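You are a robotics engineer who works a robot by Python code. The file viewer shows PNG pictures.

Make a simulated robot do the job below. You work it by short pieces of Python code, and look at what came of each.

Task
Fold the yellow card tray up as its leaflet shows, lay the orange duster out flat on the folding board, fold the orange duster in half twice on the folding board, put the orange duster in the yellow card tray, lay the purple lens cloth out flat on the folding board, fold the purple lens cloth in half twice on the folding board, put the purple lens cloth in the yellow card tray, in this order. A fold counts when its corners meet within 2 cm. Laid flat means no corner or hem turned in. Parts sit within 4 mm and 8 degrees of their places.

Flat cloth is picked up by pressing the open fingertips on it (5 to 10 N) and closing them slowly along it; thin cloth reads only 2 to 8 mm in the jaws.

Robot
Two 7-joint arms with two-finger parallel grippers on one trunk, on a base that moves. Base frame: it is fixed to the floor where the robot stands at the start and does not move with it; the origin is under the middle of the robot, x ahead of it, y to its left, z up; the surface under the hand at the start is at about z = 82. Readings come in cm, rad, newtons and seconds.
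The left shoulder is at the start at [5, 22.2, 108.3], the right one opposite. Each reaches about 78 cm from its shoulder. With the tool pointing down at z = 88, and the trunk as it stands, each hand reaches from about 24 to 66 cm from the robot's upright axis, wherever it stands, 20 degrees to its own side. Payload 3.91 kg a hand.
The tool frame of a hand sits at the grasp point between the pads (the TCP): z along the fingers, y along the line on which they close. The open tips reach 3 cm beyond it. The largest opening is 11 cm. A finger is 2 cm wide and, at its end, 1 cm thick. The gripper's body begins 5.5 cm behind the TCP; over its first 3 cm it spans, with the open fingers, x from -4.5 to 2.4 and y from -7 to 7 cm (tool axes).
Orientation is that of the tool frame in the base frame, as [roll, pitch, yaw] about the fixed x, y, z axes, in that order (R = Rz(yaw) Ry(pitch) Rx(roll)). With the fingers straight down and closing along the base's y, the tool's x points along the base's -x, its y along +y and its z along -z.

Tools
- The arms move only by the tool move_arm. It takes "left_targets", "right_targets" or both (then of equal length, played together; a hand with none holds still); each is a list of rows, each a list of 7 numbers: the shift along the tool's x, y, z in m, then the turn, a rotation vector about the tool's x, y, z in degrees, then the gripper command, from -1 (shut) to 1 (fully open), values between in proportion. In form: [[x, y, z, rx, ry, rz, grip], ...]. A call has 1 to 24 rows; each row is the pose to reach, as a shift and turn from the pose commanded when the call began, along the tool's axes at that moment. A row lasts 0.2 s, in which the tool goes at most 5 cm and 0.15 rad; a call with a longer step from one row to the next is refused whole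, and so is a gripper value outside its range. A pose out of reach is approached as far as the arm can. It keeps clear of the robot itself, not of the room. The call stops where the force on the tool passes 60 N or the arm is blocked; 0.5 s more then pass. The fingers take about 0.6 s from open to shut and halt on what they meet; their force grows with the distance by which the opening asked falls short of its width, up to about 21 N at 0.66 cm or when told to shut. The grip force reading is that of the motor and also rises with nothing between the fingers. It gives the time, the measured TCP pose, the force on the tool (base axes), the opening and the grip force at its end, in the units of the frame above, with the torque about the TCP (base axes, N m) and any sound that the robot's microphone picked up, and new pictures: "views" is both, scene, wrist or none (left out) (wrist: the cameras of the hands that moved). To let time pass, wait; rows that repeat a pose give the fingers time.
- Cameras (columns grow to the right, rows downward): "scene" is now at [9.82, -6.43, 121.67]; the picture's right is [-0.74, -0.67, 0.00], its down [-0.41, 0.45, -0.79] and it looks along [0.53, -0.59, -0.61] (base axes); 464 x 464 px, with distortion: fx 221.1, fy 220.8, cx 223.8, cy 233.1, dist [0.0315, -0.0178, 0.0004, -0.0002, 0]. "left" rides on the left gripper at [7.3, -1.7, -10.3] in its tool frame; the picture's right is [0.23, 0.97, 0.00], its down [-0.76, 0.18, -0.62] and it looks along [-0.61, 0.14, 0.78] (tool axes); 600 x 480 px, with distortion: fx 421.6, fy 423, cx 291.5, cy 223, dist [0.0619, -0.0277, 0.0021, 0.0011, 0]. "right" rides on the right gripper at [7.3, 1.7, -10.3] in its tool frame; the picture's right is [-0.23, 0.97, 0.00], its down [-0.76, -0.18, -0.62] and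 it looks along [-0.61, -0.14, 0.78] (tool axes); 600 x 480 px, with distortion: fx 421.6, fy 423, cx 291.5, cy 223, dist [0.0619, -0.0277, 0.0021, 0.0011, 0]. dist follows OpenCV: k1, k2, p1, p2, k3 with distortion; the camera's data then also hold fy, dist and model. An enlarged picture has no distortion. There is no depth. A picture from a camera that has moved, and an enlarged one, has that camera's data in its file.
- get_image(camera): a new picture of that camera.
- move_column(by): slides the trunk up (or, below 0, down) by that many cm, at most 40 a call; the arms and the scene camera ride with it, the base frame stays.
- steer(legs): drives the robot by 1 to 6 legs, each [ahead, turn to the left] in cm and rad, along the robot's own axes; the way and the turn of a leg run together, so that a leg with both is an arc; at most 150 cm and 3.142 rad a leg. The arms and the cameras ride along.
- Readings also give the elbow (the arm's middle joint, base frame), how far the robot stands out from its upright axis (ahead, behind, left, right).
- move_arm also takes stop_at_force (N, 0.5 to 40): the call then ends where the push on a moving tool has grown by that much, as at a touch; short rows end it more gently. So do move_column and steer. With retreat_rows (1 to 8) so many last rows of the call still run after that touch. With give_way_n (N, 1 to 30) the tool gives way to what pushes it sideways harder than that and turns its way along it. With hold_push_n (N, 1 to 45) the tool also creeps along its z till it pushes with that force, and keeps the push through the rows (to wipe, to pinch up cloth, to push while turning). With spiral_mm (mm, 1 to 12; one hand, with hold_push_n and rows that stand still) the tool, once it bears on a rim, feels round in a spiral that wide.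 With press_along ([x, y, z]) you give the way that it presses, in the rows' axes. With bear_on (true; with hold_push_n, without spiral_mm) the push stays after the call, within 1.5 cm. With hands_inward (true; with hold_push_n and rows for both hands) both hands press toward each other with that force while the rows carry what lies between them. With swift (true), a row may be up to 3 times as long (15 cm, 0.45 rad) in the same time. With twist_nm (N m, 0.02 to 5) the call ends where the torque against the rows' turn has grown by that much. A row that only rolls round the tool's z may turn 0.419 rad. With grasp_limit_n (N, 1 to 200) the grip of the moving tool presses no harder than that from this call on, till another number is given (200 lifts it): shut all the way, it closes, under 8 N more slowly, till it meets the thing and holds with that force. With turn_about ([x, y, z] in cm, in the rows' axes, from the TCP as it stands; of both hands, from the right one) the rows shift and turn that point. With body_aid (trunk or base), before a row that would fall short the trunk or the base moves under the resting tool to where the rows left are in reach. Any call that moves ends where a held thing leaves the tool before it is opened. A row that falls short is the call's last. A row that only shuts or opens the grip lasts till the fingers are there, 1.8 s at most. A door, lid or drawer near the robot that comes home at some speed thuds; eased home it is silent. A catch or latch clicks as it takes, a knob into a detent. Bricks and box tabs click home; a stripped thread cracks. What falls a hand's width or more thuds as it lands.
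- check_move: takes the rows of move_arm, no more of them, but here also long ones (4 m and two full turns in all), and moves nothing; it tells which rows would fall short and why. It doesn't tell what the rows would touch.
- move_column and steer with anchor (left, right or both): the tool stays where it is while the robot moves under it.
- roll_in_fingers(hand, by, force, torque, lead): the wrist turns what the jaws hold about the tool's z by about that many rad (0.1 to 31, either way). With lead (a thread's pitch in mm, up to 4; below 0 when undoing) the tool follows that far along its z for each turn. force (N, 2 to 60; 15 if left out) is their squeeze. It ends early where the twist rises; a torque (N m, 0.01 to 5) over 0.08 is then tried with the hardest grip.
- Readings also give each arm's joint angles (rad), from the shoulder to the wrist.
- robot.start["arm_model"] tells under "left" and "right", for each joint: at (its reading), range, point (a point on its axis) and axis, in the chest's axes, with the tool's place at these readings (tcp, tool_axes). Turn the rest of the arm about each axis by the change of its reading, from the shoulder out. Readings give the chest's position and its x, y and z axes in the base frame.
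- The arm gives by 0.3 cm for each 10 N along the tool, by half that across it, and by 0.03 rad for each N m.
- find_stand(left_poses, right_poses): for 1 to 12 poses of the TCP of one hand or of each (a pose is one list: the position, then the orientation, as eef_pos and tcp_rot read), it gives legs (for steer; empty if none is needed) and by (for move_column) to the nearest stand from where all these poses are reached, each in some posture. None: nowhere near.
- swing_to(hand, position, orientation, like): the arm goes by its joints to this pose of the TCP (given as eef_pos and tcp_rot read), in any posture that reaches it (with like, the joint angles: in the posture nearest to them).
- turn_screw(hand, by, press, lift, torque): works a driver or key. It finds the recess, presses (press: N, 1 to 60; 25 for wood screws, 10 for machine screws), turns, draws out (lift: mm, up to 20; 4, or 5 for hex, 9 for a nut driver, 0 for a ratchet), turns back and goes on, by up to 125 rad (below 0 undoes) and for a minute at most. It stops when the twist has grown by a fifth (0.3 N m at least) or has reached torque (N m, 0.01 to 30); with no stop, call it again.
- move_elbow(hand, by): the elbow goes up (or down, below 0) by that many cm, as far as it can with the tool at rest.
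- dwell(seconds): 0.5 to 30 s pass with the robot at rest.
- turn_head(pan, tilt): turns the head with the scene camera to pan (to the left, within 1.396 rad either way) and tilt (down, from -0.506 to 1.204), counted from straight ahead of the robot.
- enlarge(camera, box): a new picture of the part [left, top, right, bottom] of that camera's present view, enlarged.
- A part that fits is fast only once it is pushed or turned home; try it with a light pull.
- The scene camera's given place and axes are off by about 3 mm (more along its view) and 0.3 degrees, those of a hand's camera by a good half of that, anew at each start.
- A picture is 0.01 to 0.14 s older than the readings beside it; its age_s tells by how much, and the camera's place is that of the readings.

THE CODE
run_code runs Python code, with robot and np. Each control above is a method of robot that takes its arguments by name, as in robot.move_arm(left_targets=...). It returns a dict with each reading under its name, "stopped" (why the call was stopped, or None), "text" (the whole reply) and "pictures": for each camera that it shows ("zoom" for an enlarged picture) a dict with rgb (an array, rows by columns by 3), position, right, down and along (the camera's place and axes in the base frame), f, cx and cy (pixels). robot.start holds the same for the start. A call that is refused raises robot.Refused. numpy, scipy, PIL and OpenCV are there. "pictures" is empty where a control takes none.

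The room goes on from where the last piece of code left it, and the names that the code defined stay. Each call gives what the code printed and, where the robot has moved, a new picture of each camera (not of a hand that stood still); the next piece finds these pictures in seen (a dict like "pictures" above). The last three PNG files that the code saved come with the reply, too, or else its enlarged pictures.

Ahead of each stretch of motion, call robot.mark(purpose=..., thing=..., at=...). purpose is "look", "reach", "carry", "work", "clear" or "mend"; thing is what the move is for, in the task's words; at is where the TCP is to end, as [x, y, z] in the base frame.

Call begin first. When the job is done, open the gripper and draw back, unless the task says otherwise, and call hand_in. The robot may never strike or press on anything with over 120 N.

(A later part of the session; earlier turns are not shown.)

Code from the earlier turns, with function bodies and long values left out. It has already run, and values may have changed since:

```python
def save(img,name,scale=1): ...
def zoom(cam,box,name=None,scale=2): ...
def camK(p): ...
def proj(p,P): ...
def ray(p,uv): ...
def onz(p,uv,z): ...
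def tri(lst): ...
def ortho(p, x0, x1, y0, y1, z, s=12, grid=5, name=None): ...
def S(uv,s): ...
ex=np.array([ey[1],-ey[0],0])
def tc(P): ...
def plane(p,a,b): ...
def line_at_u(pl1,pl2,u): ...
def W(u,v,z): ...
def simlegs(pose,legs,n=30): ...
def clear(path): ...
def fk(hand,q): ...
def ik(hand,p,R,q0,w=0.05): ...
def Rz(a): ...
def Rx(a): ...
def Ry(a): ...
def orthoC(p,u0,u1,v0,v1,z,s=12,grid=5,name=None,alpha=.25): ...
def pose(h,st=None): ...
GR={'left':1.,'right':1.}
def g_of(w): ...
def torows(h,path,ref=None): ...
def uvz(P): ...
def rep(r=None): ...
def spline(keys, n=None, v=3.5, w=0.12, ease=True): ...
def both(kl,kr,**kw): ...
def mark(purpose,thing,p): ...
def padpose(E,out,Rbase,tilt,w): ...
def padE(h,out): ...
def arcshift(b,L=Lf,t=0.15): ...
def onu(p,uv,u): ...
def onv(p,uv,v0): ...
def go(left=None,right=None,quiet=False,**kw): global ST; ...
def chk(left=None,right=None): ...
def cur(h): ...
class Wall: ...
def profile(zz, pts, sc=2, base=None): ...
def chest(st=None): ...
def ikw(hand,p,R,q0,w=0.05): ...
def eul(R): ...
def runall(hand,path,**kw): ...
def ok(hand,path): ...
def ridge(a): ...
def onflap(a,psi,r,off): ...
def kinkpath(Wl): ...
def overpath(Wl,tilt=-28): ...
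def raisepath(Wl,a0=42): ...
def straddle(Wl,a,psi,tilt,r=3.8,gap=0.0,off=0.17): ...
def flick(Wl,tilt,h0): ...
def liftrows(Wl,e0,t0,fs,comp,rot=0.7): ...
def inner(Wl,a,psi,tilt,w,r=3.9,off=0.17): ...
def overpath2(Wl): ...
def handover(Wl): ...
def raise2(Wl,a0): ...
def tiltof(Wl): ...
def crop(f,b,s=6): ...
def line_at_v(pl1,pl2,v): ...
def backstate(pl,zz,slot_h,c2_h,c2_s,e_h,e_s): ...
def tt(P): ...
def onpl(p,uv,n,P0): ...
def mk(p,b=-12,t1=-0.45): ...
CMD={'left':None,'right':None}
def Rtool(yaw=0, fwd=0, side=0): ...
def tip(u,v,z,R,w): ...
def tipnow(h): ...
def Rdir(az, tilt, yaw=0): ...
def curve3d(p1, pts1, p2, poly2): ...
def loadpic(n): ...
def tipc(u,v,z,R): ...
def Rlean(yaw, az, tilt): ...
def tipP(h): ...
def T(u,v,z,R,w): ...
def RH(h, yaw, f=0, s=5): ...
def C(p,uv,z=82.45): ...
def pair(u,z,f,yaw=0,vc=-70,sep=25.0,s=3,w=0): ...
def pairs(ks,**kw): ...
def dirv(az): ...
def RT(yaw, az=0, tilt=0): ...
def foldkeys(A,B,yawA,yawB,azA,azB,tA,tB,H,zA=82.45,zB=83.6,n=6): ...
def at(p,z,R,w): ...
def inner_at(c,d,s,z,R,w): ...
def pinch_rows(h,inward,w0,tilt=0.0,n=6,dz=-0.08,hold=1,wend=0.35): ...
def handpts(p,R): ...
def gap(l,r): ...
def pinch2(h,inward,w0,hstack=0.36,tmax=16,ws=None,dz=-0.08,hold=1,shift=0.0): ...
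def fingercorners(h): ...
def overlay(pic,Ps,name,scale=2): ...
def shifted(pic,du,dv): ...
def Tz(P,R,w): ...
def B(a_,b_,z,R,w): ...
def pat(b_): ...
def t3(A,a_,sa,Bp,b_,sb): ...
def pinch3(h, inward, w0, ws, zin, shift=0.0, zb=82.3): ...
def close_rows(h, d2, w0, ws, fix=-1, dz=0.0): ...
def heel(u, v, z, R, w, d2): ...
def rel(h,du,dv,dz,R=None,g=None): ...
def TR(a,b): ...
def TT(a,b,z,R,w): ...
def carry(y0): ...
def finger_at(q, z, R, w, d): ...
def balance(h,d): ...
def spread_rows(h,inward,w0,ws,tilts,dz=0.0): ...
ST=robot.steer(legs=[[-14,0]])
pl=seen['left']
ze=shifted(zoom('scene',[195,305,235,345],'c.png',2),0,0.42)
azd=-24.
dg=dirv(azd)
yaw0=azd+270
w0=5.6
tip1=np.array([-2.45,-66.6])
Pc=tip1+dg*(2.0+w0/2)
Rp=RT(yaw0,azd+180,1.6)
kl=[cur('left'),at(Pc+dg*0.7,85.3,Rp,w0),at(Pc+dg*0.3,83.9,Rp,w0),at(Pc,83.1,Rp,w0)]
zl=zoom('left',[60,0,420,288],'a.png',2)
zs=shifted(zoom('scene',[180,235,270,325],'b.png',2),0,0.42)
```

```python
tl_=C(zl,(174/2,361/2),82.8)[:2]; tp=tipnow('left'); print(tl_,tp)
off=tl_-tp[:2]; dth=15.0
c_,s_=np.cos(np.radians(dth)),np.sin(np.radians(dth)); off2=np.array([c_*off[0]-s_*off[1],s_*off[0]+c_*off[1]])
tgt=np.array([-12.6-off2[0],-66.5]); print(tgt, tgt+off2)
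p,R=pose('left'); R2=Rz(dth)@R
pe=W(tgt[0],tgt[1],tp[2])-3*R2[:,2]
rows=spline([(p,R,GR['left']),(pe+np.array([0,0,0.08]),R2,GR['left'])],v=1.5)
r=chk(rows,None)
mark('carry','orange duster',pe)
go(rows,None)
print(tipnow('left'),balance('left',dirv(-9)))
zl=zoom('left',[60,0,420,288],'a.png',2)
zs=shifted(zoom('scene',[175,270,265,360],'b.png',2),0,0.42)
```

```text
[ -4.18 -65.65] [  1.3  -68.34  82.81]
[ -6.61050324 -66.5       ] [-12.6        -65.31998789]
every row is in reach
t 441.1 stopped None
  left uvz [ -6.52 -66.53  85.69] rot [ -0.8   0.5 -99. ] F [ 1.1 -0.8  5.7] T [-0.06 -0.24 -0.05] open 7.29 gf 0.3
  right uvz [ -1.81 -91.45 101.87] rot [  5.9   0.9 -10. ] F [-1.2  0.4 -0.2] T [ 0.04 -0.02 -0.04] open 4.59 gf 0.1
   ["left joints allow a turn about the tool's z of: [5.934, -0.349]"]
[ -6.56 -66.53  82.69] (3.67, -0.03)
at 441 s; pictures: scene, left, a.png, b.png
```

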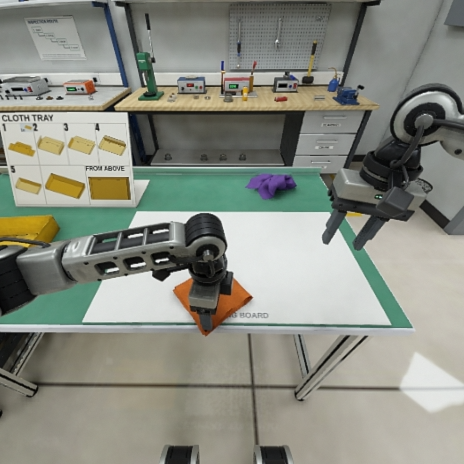

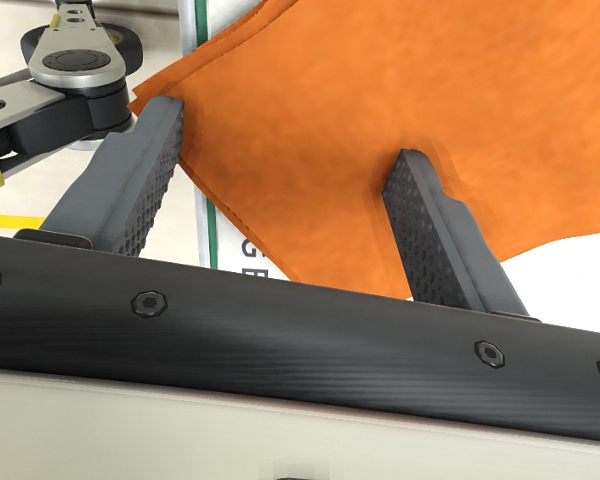

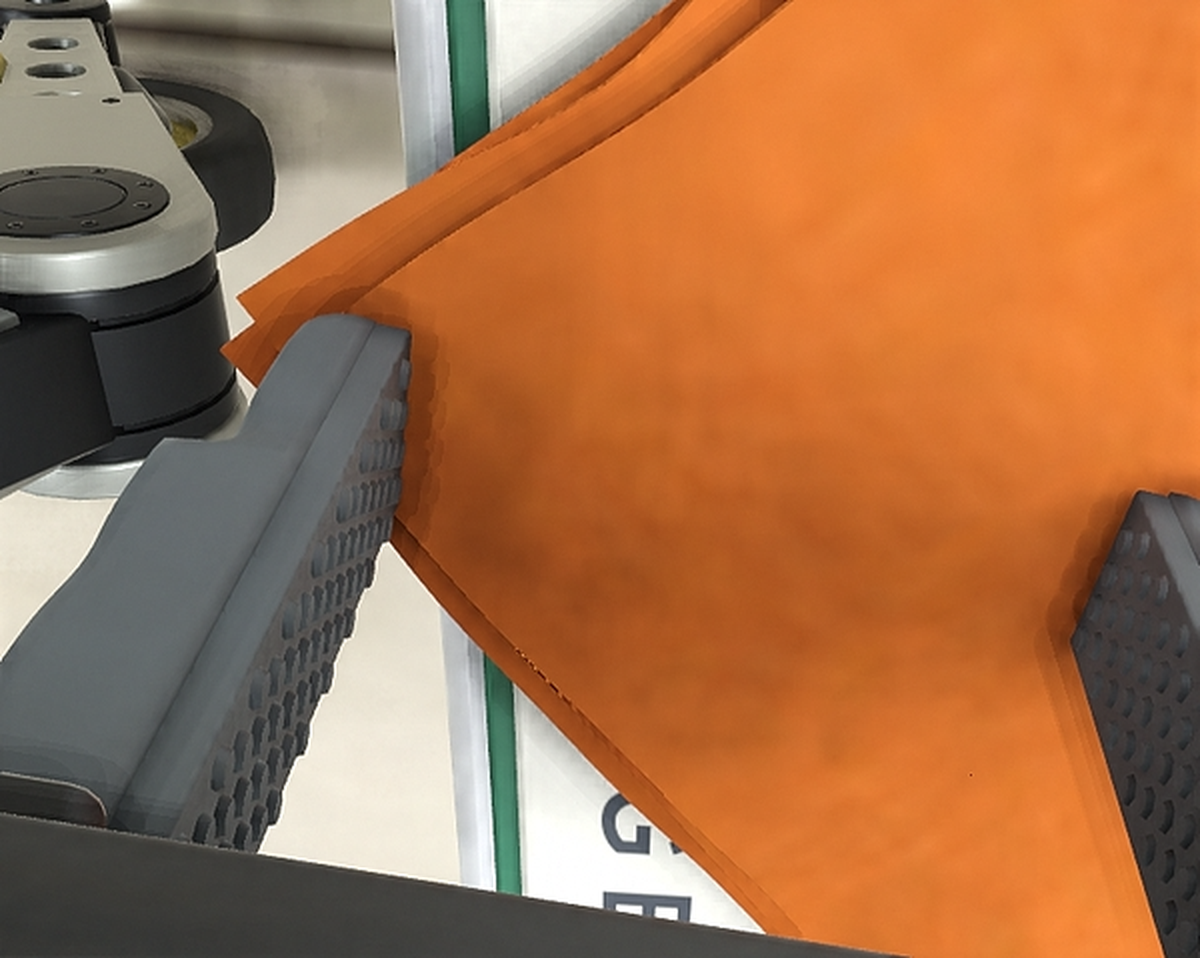

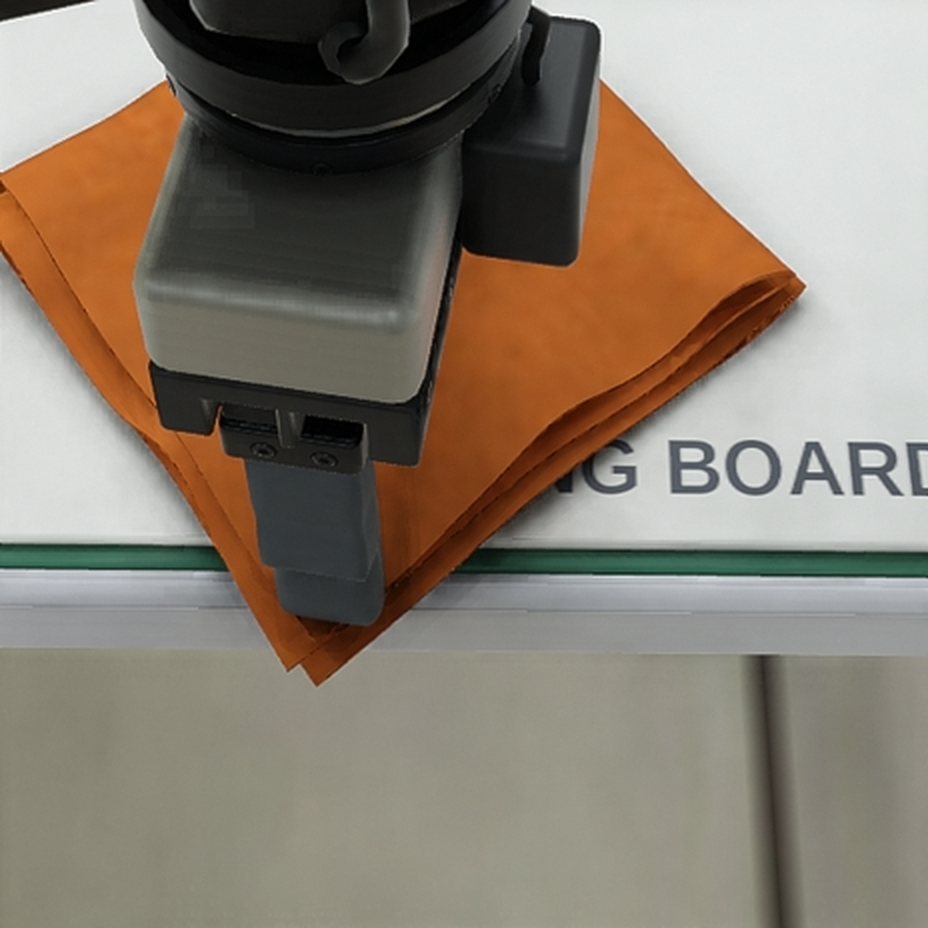

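```python
print(t3(zl,(220,349),2,zs,(317,685),2),t3(zl,(237,298),2,zs,(287,670),2))
def LE(u,v,z,az,tl,w,yaw=None):
    # pose with the lower pad's tip edge at (u,v,z); tips lean toward az
    R=RT(az+270 if yaw is None else yaw,az,tl); d=dirv(az); t=np.radians(tl); h=max(w,0.4)/2
    return T(u+d[0]*h*np.cos(t),v+d[1]*h*np.cos(t),z+h*np.sin(t),R,w)
vc=-65.75; azc=-7
kl=[rel('left',-1.0,0,0),rel('left',-1.3,0,2.5),LE(-16,vc+0.5,85.5,azc,28,7),LE(-15.2,vc+0.4,81.3,azc,44,7),LE(-10.7,vc,79.6,azc,45,7),LE(-10.7,vc,82.0,azc,45,4),LE(-10.7,vc,83,azc,45,0),LE(-5,vc,92,azc,40,0),LE(0,vc,104,azc,35,0)]
r=chk(kl,None)
```

```text
(array([-12.25, -65.66,  82.21]), 0.18) (array([-11.97, -65.06,  82.28]), 0.16)
left hand would fall short: row 4, 5, 6, 7, 8 (row 4: joint 5, 7 at its end (1 is at the shoulder); short by 3.4 cm and 0.244 rad; another posture of the arm reaches the last pose; with body_aid the robot looks for a place from which the rows are in reach)
at 441 s; pictures: scene
```

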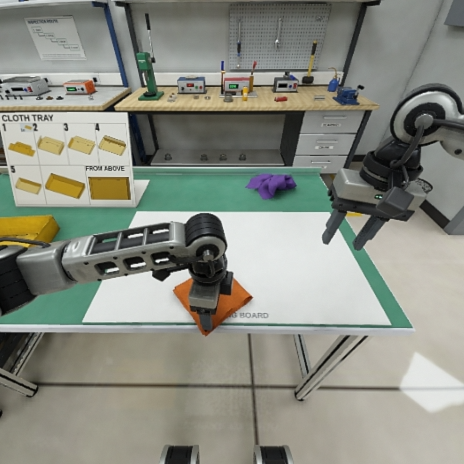

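```python
def q(ks,h='left'):
    r=robot.check_move(**{h+'_targets':torows(h,ks,CMD[h])}); t=r['text']; return 'OK' if 'every row' in t else t[:150]
for azc,tl in [(-7,35),(-20,38),(-20,45),(-30,45),(-35,40)]:
    kl=[rel('left',-1.0,0,0),rel('left',-1.3,0,2.5),LE(-16,vc+1,85.5,azc,28,7),LE(-15.2,vc+1,81.3,azc,tl,7),LE(-10.7,vc,79.6,azc,tl,7),LE(-10.7,vc,83,azc,tl,0),LE(-5,vc,92,azc,tl-5,0),LE(0,vc,104,azc,30,0)]
    print(azc,tl,q(kl))
for azc,tl in [(-7,45),(-20,45)]:
    y=azc+90
    kl=[rel('left',-1.0,0,0),rel('left',-1.3,0,2.5),T(-10,-66,90,RT(200,azc,8),7),T(-12,-66,90,RT(140,azc,18),7),LE(-16,vc+1,85.5,azc,28,7,y),LE(-15.2,vc+1,81.3,azc,tl,7,y),LE(-10.7,vc,79.6,azc,tl,7,y),LE(-10.7,vc,83,azc,tl,0,y),LE(-5,vc,92,azc,tl-5,0,y),LE(0,vc,104,azc,30,0,y)]
    print('flip',azc,tl,q(kl))
print(ST['left_joint angles'],[j['range'] for j in robot.start['arm_model']['left']['joints']] if 'joints' in robot.start['arm_model']['left'] else robot.start['arm_model']['left'])
```

```text
-7 35 left hand would fall short: row 4, 5, 6 (row 4: joint 5, 7 at its end (1 is at the shoulder); short by 2.8 cm and 0.087 rad; another posture of the ar
-20 38 left hand would fall short: row 4, 5, 6 (row 4: joint 5, 7 at its end (1 is at the shoulder); short by 1.7 cm and 0.07 rad; another posture of the arm
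-20 45 left hand would fall short: row 4, 5, 6, 7 (row 4: joint 5, 7 at its end (1 is at the shoulder); short by 2.5 cm and 0.192 rad; another posture of the
-30 45 left hand would fall short: row 4, 5, 6, 7 (row 4: joint 4, 5, 7 at its end (1 is at the shoulder); short by 2.1 cm and 0.157 rad; another posture of 
-35 40 left hand would fall short: row 4, 5, 6 (row 4: joint 5, 7 at its end (1 is at the shoulder); short by 1.2 cm and 0.07 rad; another posture of the arm
flip -7 45 OK
flip -20 45 left hand would fall short: row 5, 6, 7, 8, 9, 10 (row 5: joint 6, 7 at its end (1 is at the shoulder); short by 1.8 cm and 2.67 rad; another posture 
[1.08, 0.38, -1.412, 1.827, -2.004, 1.649, 2.806] {'at': [2.09858, 0.0925, -1.41686, 1.24023, -1.11387, 1.90782, -1.87134], 'range': [[-1.15192, 2.96706], [-0.40143, 2.56563], [-2.56563, 2.56563], [0.03491, 2.51327], [-2.86234, 2.86234], [-2.00713, 2.00713], [-3.00197, 3.00197]], 'point': [[5.0, 15.78, 0.0], [5.0, 22.22, 0.0], [12.68, 23.05, 4.48], [30.6, 23.01, 15.28], [34.82, 15.52, 19.17], [40.32, -2.12, 25.66], [40.32, -2.12, 20.16]], 'axis': [[0.0, -1.0, 0.0], [-0.5036, 0.0, 0.8639], [-0.8603, -0.0924, -0.5014], [0.5099, -0.1526, -0.8466], [-0.2808, 0.9007, -0.3315], [0.9547, 0.2977, 0.0002], [-0.0005, 0.0007, 1.0]], 'slides': [False, False, False, False, False, False, False], 'tcp': [40.33, -2.13, 6.66], 'tool_axes': [[-1.0, -0.0017, -0.0005], [-0.0017, 1.0, -0.0007], [0.0005, -0.0007, -1.0]]}
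at 441 s; pictures: scene
```

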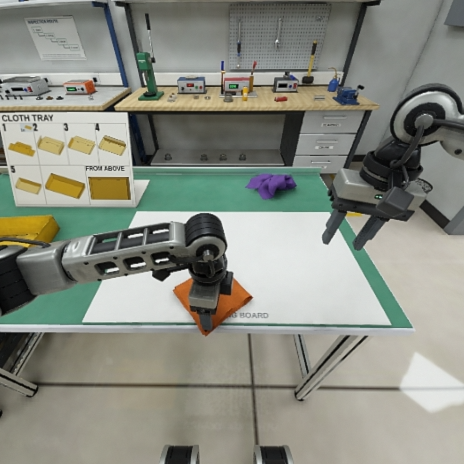

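```python
azc=-7; yc=azc+90; vc=-65.55
k_up=[cur('left'),rel('left',-1.2,0,0.05)]
k_ap=[k_up[-1],rel('left',-1.3,0,2.6),T(-11,-66,89,RT(205,azc,8),7),T(-13,-65.6,89.5,RT(140,azc,22),7),LE(-16.5,vc+0.6,84.2,azc,40,7,yc),LE(-15.8,vc+0.55,81.2,azc,45,7,yc)]
rows=spline(k_ap,v=4.5,w=0.14); print(len(rows))
sh=lambda k:(k[0]-14*np.r_[ex[:2],0],k[1],k[2])
y1=49.5+90
carry=[LE(-10.7,vc,79.6,azc,45,7,yc),LE(-10.7,vc,83,azc,45,0,yc),LE(-5,vc,92,azc,40,0,yc),LE(-2,vc+4,104,azc,35,0,yc),sh(T(10,-40,107,RT(yc+25,azc+25,32),0)),sh(T(9,-12,107,RT(y1-12,38,38),0)),
       sh(TT(12,11,103,RT(y1,49.5,42),0)),sh(TT(12.5,11.5,98,RT(y1,49.5,44),0)),sh(TT(9,8,90.5,RT(y1,49.5,42),0)),sh(TT(4.2,3.2,83.6,RT(y1,49.5,40),0))]
print(q([k_up[-1]]+rows[1::3]+[rows[-1]]+carry))
```

```text
30
OK
at 441 s; pictures: scene
```

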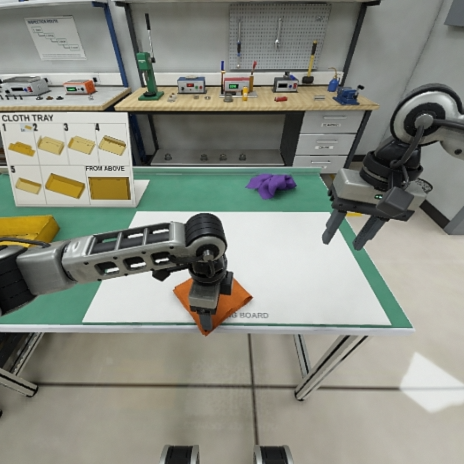

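```python
mark('reach','orange duster',LE(-10.7,vc,83,azc,45,0,yc)[0])
first=spline(k_up,2,ease=False)
go(first+rows[:15],None,quiet=True)
go(rows[15:],None)
print(tipnow('left'))
zl=zoom('left',[100,0,500,320],'a.png',2)
zs=shifted(zoom('scene',[175,290,245,360],'b.png',2),0,0.42)
```

```text
t 448.6 stopped None
  left uvz [-15.55 -65.11  85.41] rot [-36.8 -32.5  78.6] F [ 0.6 -0.5  0. ] T [-0.01  0.01  0.01] open 6.98 gf 0.1
  right uvz [ -1.79 -91.43 101.88] rot [  5.9   0.9 -10. ] F [-0.5  0.4  1.1] T [0.03 0.01 0.01] open 4.59 gf 0.0
   ["left joints allow a turn about the tool's z of: [4.363, -2.269]"]
[-13.44 -65.36  83.29]
at 449 s; pictures: scene, left, a.png, b.png
```

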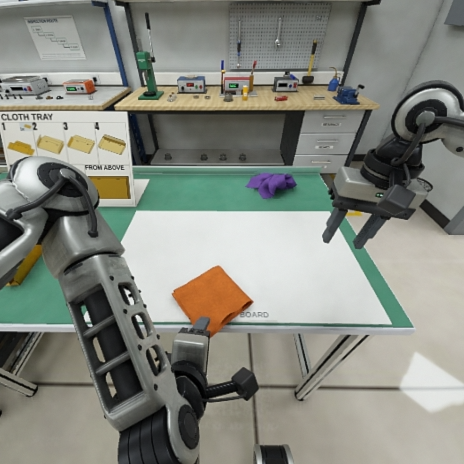

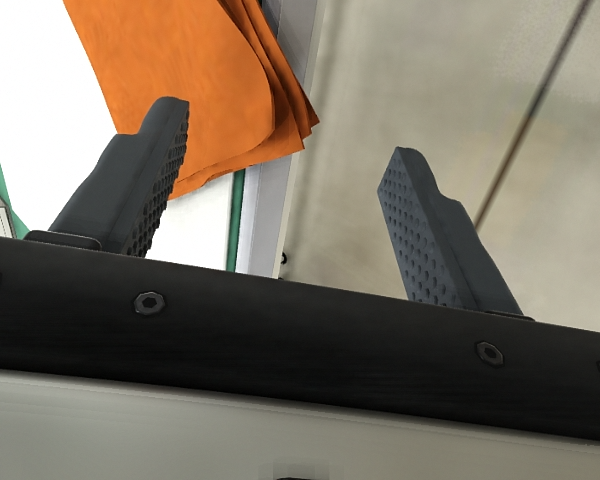

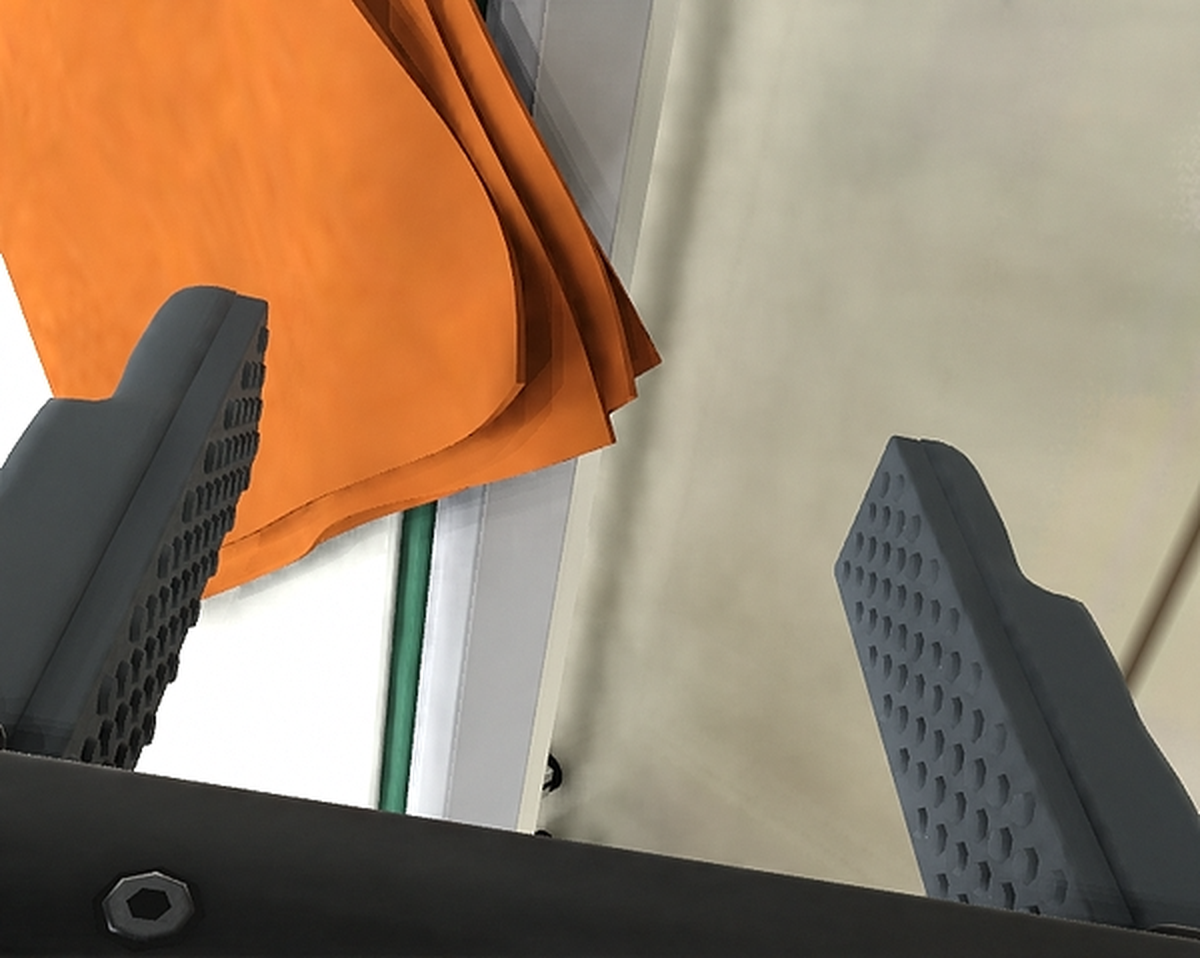

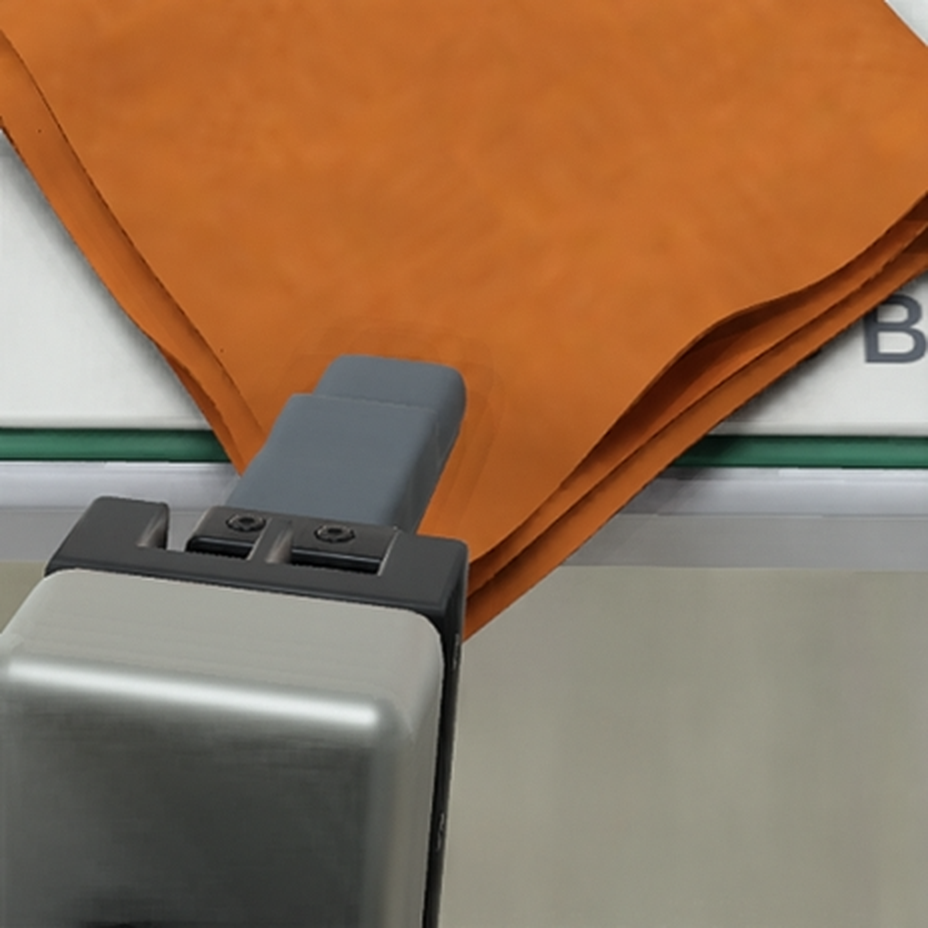

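```python
def onv(p,uv,v):
    a=C(p,uv,80.0); b=C(p,uv,84.0); t=(v-a[1])/(b[1]-a[1]); return (a+(b-a)*t).round(2)
for n,qq,v in [('L4',(660,363),-65.75),('L3',(636,397),-65.6),('L2',(614,442),-65.05),('L1',(523,385),-65.8)]:
    print(n,onv(zl,(qq[0]/2,qq[1]/2),v),[C(zl,(qq[0]/2,qq[1]/2),z).round(1).tolist() for z in (81.5,82.5,83.5)])
print('edge',C(zl,(425/2,600/2),82.0),[C(zl,(478/2,600/2),z).round(1).tolist() for z in (81,80.5,80)])
```

```text
L4 [-12.56 -65.75  80.76] [[-13.1, -66.1, 81.5], [-13.9, -66.5, 82.5], [-14.6, -67.0, 83.5]]
L3 [-13.   -65.6   81.69] [[-12.8, -65.5, 81.5], [-13.6, -66.0, 82.5], [-14.4, -66.5, 83.5]]
L2 [-13.01 -65.05  82.  ] [[-12.6, -64.8, 81.5], [-13.4, -65.3, 82.5], [-14.2, -65.9, 83.5]]
L1 [-12.39 -65.8   83.16] [[-10.8, -64.9, 81.5], [-11.8, -65.4, 82.5], [-12.7, -66.0, 83.5]]
edge [ -9.77 -60.96  82.  ] [[-10.0, -60.7, 81.0], [-9.5, -60.3, 80.5], [-9.0, -59.9, 80.0]]
at 449 s; pictures: none, as the robot has not moved
```

```python
vc=-65.8; dzs=0.25
ks=[cur('left')]+[LE(u,vc-0.12*(u+11),z+dzs,azc,45,w,yc) for u,z,w in [(-14.0,79.6,8.5),(-12.2,78.8,8.6),(-11.0,78.9,8.5),(-11.15,80.4,6.6),(-10.85,82.0,3.6)]]
rows=spline(ks,v=1.0); print(len(rows),q(ks[1:]))
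go(rows,None,stop_at_force=6) if False else go(rows,None)
print(tipnow('left'))
zl=zoom('left',[150,20,450,260],'a.png',2)
```

```text
11 OK
t 451.3 stopped None
  left uvz [-11.53 -65.67  85.3 ] rot [-36.4 -32.2  78.6] F [ 1.   0.2 -0.7] T [0.02 0.06 0.03] open 3.61 gf 0.1
  right uvz [ -1.78 -91.42 101.86] rot [  5.8   0.9 -10. ] F [-0.1 -0.1  0. ] T [-0.04  0.03 -0.02] open 4.59 gf 0.1
   ["left joints allow a turn about the tool's z of: [4.189, -2.269]"]
[ -9.43 -65.92  83.17]
at 451 s; pictures: scene, left, a.png
```

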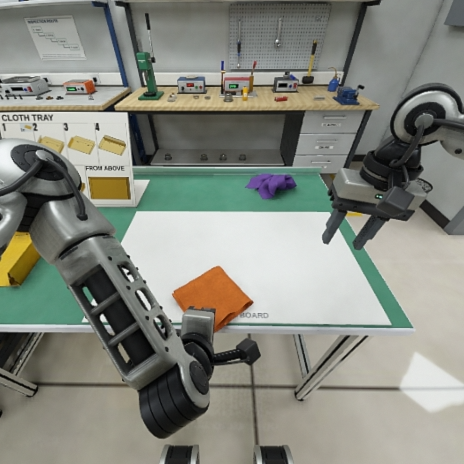

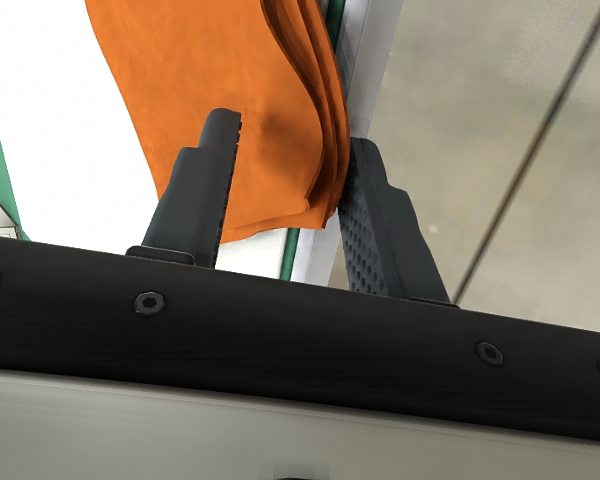

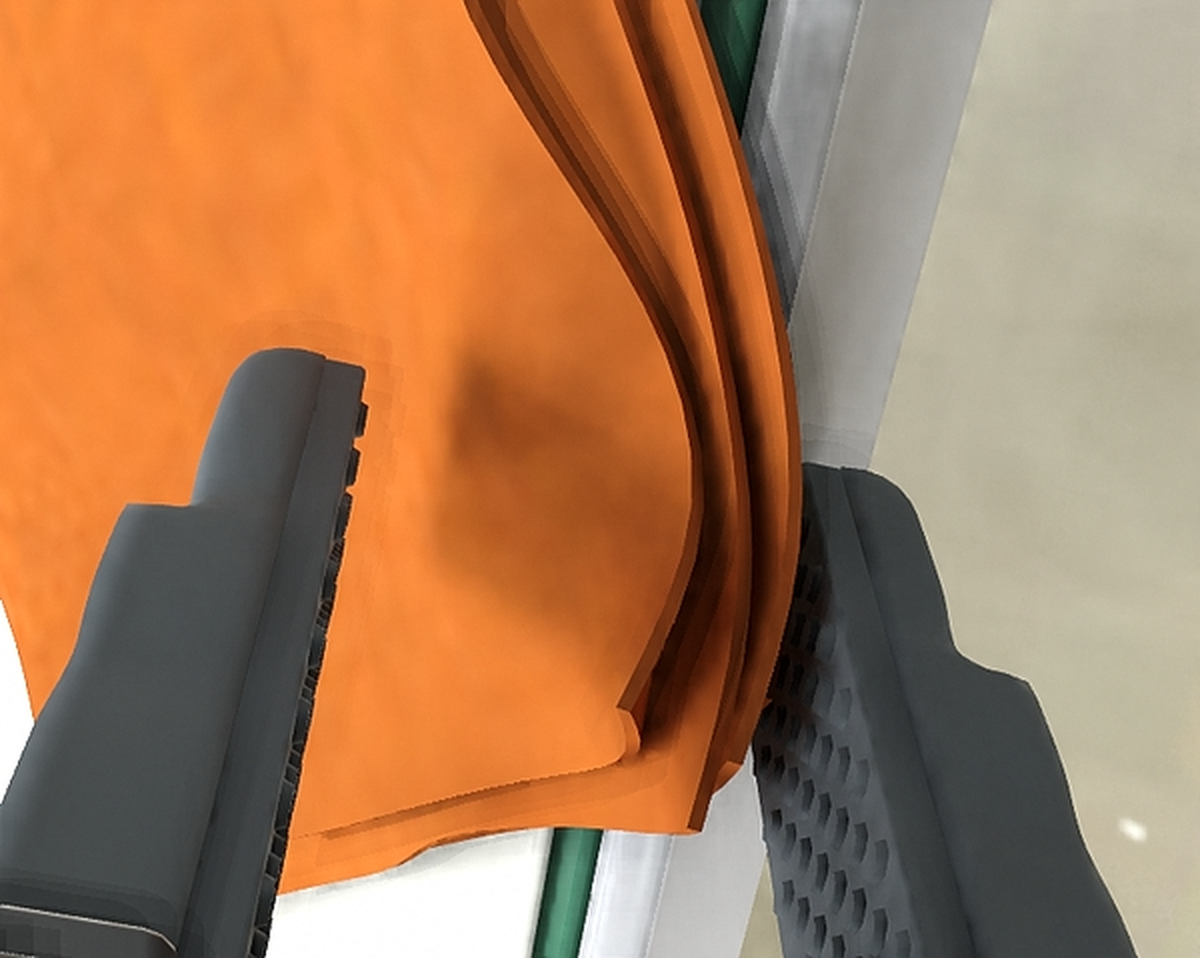

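```python
zl=zoom('left',[290,130,410,240],'a.png',2)
```

```text
at 451 s; pictures: a.png
```

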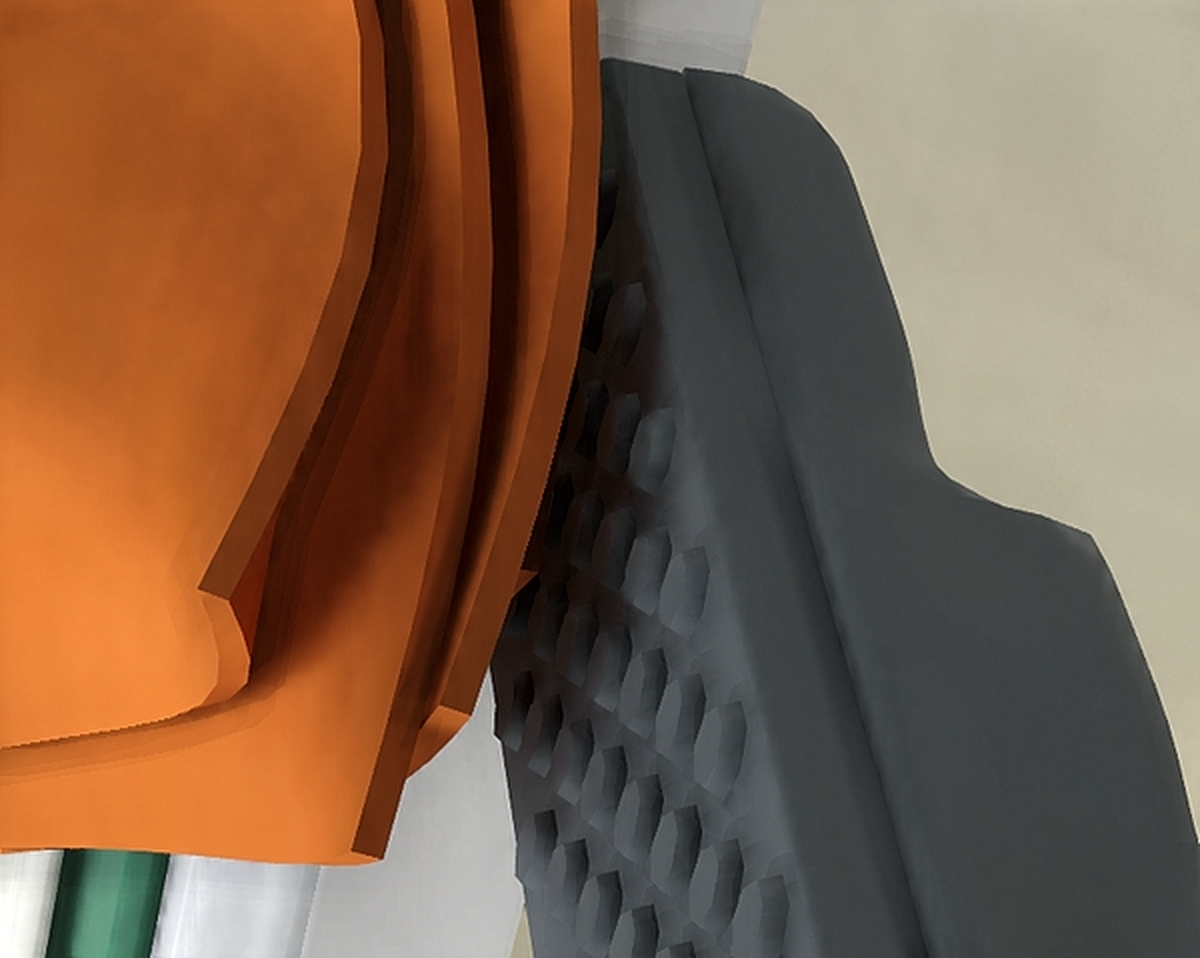

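```python
rows=[LE(u,vc-0.12*(u+11),z+dzs,azc,45,w,yc) for u,z,w in [(-10.8,82.35,2.6),(-10.7,82.65,1.6),(-10.6,82.85,0.8),(-10.6,82.9,0),(-10.6,82.9,0)]]
rows=[(r[0],r[1],-1. if i>2 else r[2]) for i,r in enumerate(rows)]
go(rows,None,grasp_limit_n=200)
print(tipnow('left'))
zl=zoom('left',[150,20,450,260],'a.png',2)
```

```text
t 452.4 stopped None
  left uvz [-12.68 -65.58  85.08] rot [-36.7 -32.5  78.7] F [-0.   0.2  2.2] T [-0.02 -0.13 -0.01] open 0.81 gf 4.3
  right uvz [ -1.79 -91.43 101.86] rot [ 5.8  0.9 -9.9] F [ 0.3 -0.2  0.2] T [-0.01  0.01 -0.04] open 4.59 gf 0.0
   ["left joints allow a turn about the tool's z of: [4.189, -2.269]"]
[-10.57 -65.83  82.96]
at 453 s; pictures: scene, left, a.png
```

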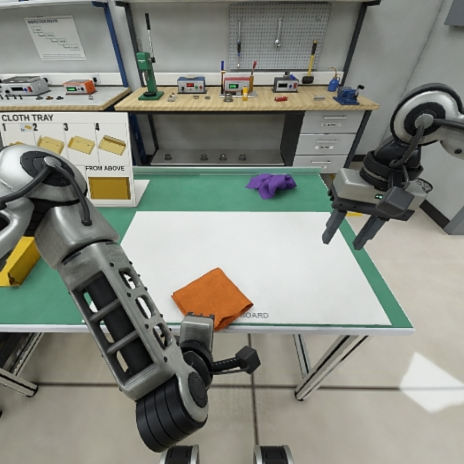

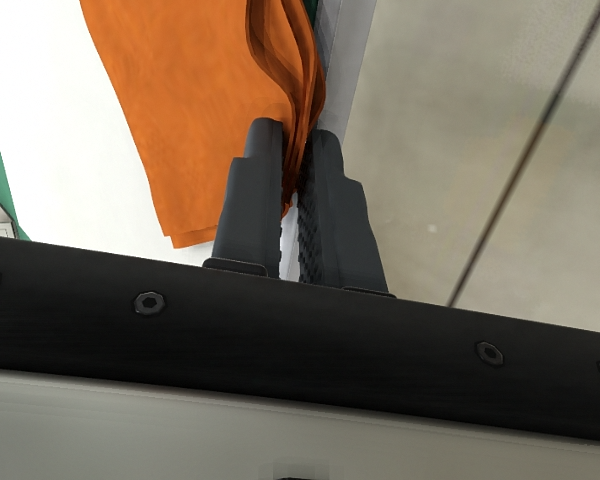

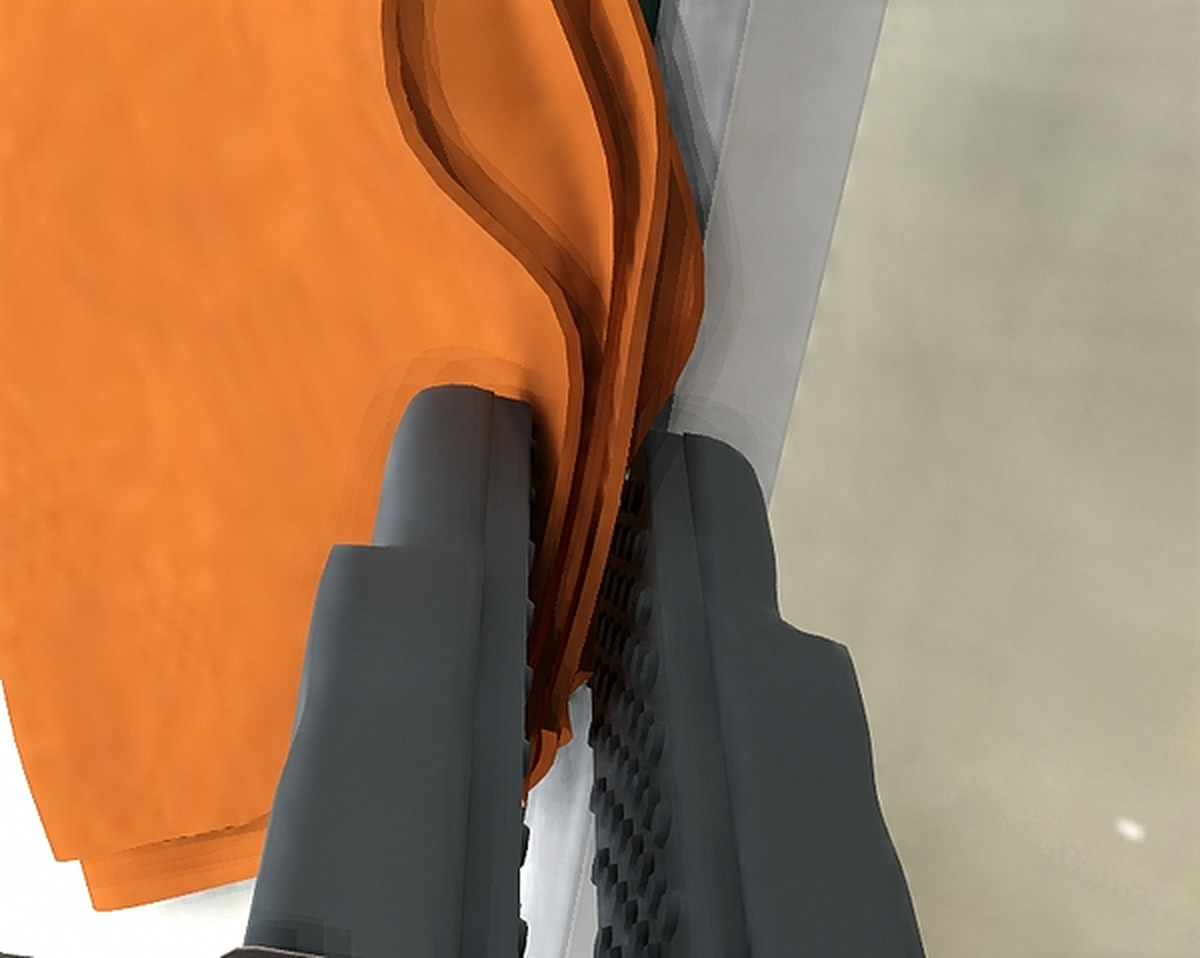

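```python
rows=[LE(u,vc-0.12*(u+11),z+dzs,azc,45,0,yc) for u,z in [(-10.6,83.3),(-10.55,83.6),(-10.5,83.8),(-10.4,84.2)]]
rows=[(r[0],r[1],-1.) for r in rows]
mark('carry','orange duster',TT(4.2,3.2,83.6,RT(y1,49.5,40),0)[0])
go(rows,None,grasp_limit_n=200)
zl=zoom('left',[150,20,450,260],'a.png',2)
```

```text
t 453.8 stopped None
  left uvz [-12.45 -65.68  86.23] rot [-36.5 -32.4  78.6] F [-0.1  0.3  0.1] T [-0.01  0.02 -0.03] open 0.45 gf 21.2
  right uvz [ -1.79 -91.43 101.86] rot [ 5.8  0.9 -9.9] F [-0.1  0.7  0.4] T [ 0.03 -0.01 -0.05] open 4.59 gf 0.1
   ["left joints allow a turn about the tool's z of: [4.363, -2.443]"]
at 454 s; pictures: scene, left, a.png
```

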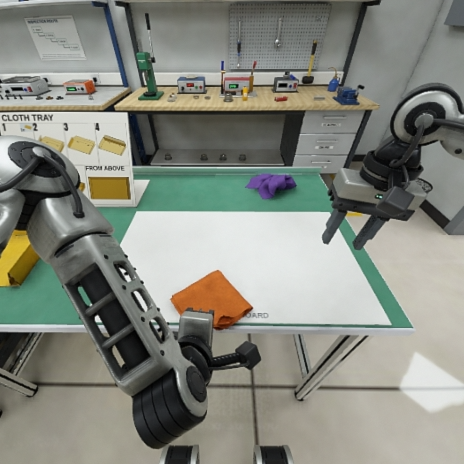

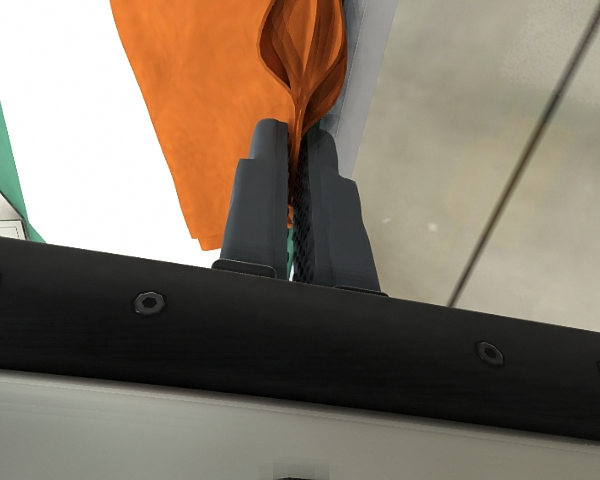

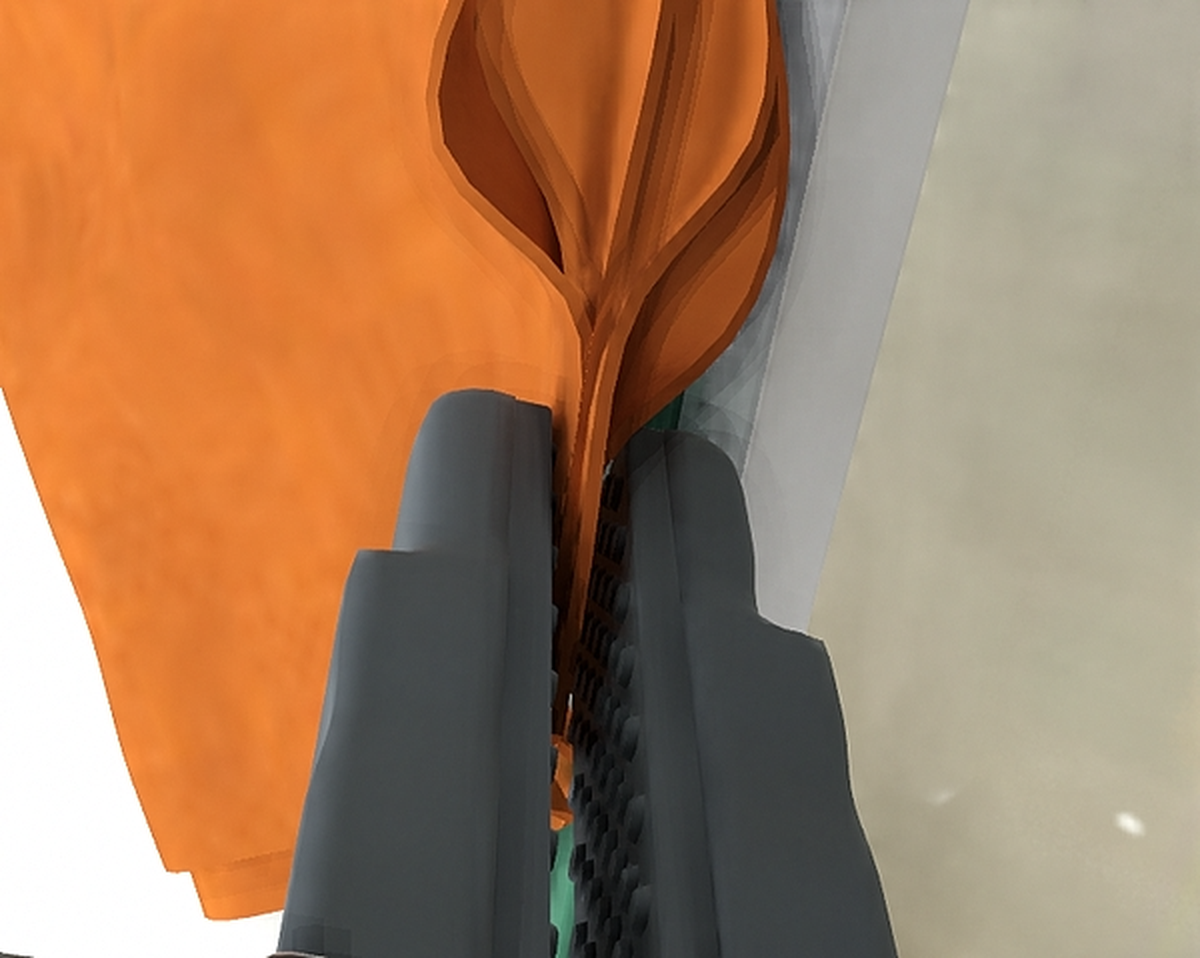

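```python
def shut(ks): return [(k[0],k[1],-1.) for k in ks]
ks=shut([cur('left'),LE(-8.2,-66,90,azc,42,0,yc),LE(-5,-65.5,98,azc,36,0,yc),LE(-4.5,-58,105,azc+8,32,0,yc+8)])
print(q(ks[1:]))
go(spline(ks,v=2.6),None)
zs=shifted(zoom('scene',[130,170,270,330],'b.png',2),0,0.42)
```

```text
OK
t 456.8 stopped None
  left uvz [ -5.88 -58.01 107.2 ] rot [-24.5 -25.4  88.6] F [-0.1 -0.4  0.1] T [-0.04 -0.03 -0.02] open 0.45 gf 20.7
  right uvz [ -1.79 -91.44 101.85] rot [  6.    0.9 -10. ] F [-0.7  0.  -0.7] T [-0.02  0.05 -0.01] open 4.59 gf 0.1
   ["left joints allow a turn about the tool's z of: [3.142, -2.793]"]
at 457 s; pictures: scene, left, b.png
```

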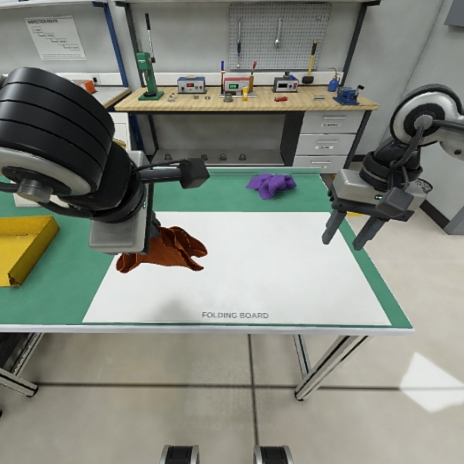

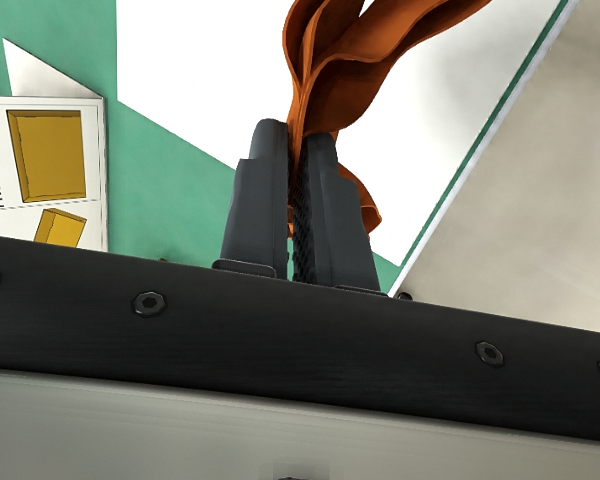

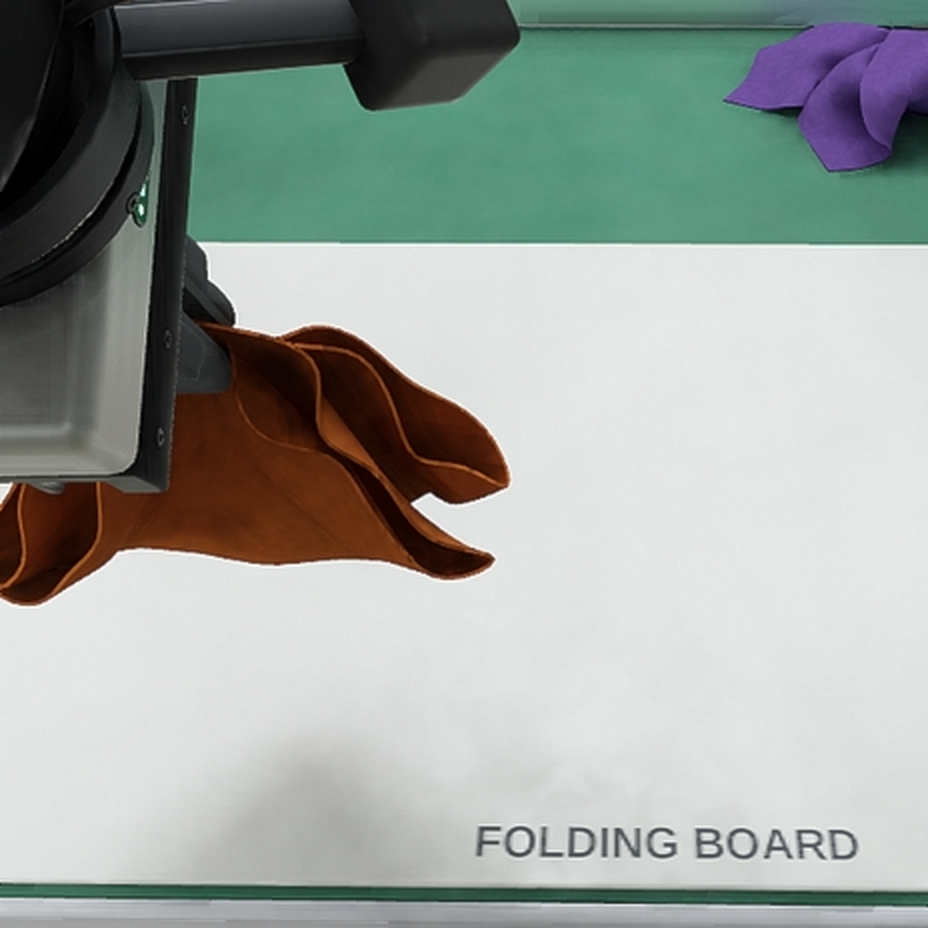

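```python
ST=robot.steer(legs=[[14.3,0]]); CMD['left']=None; CMD['right']=None
rep(); xy=ST['robot x, y, heading']; print(xy,uvz(np.array([xy[0],xy[1],0])))
ST=robot.turn_head(pan=0.95,tilt=0.62)
ps=ST['pictures']['scene']; save(ps['rgb'],'a.png',2)
```

```text
t 459.4 stopped None
  left uvz [  8.38 -58.05 107.15] rot [-24.5 -25.4  88.6] F [ 0.5 -0.2 -0.6] T [ 0.01  0.01 -0.04] open 0.45 gf 20.9
  right uvz [ 12.54 -91.37 101.77] rot [  5.9   0.9 -10. ] F [ 0.7 -0.   0. ] T [-0.01  0.04  0.01] open 4.59 gf 0.0
[-0.98, -88.94, -0.223] [-28.75 -70.31   0.  ]
at 462 s; pictures: scene, right, left, a.png
```

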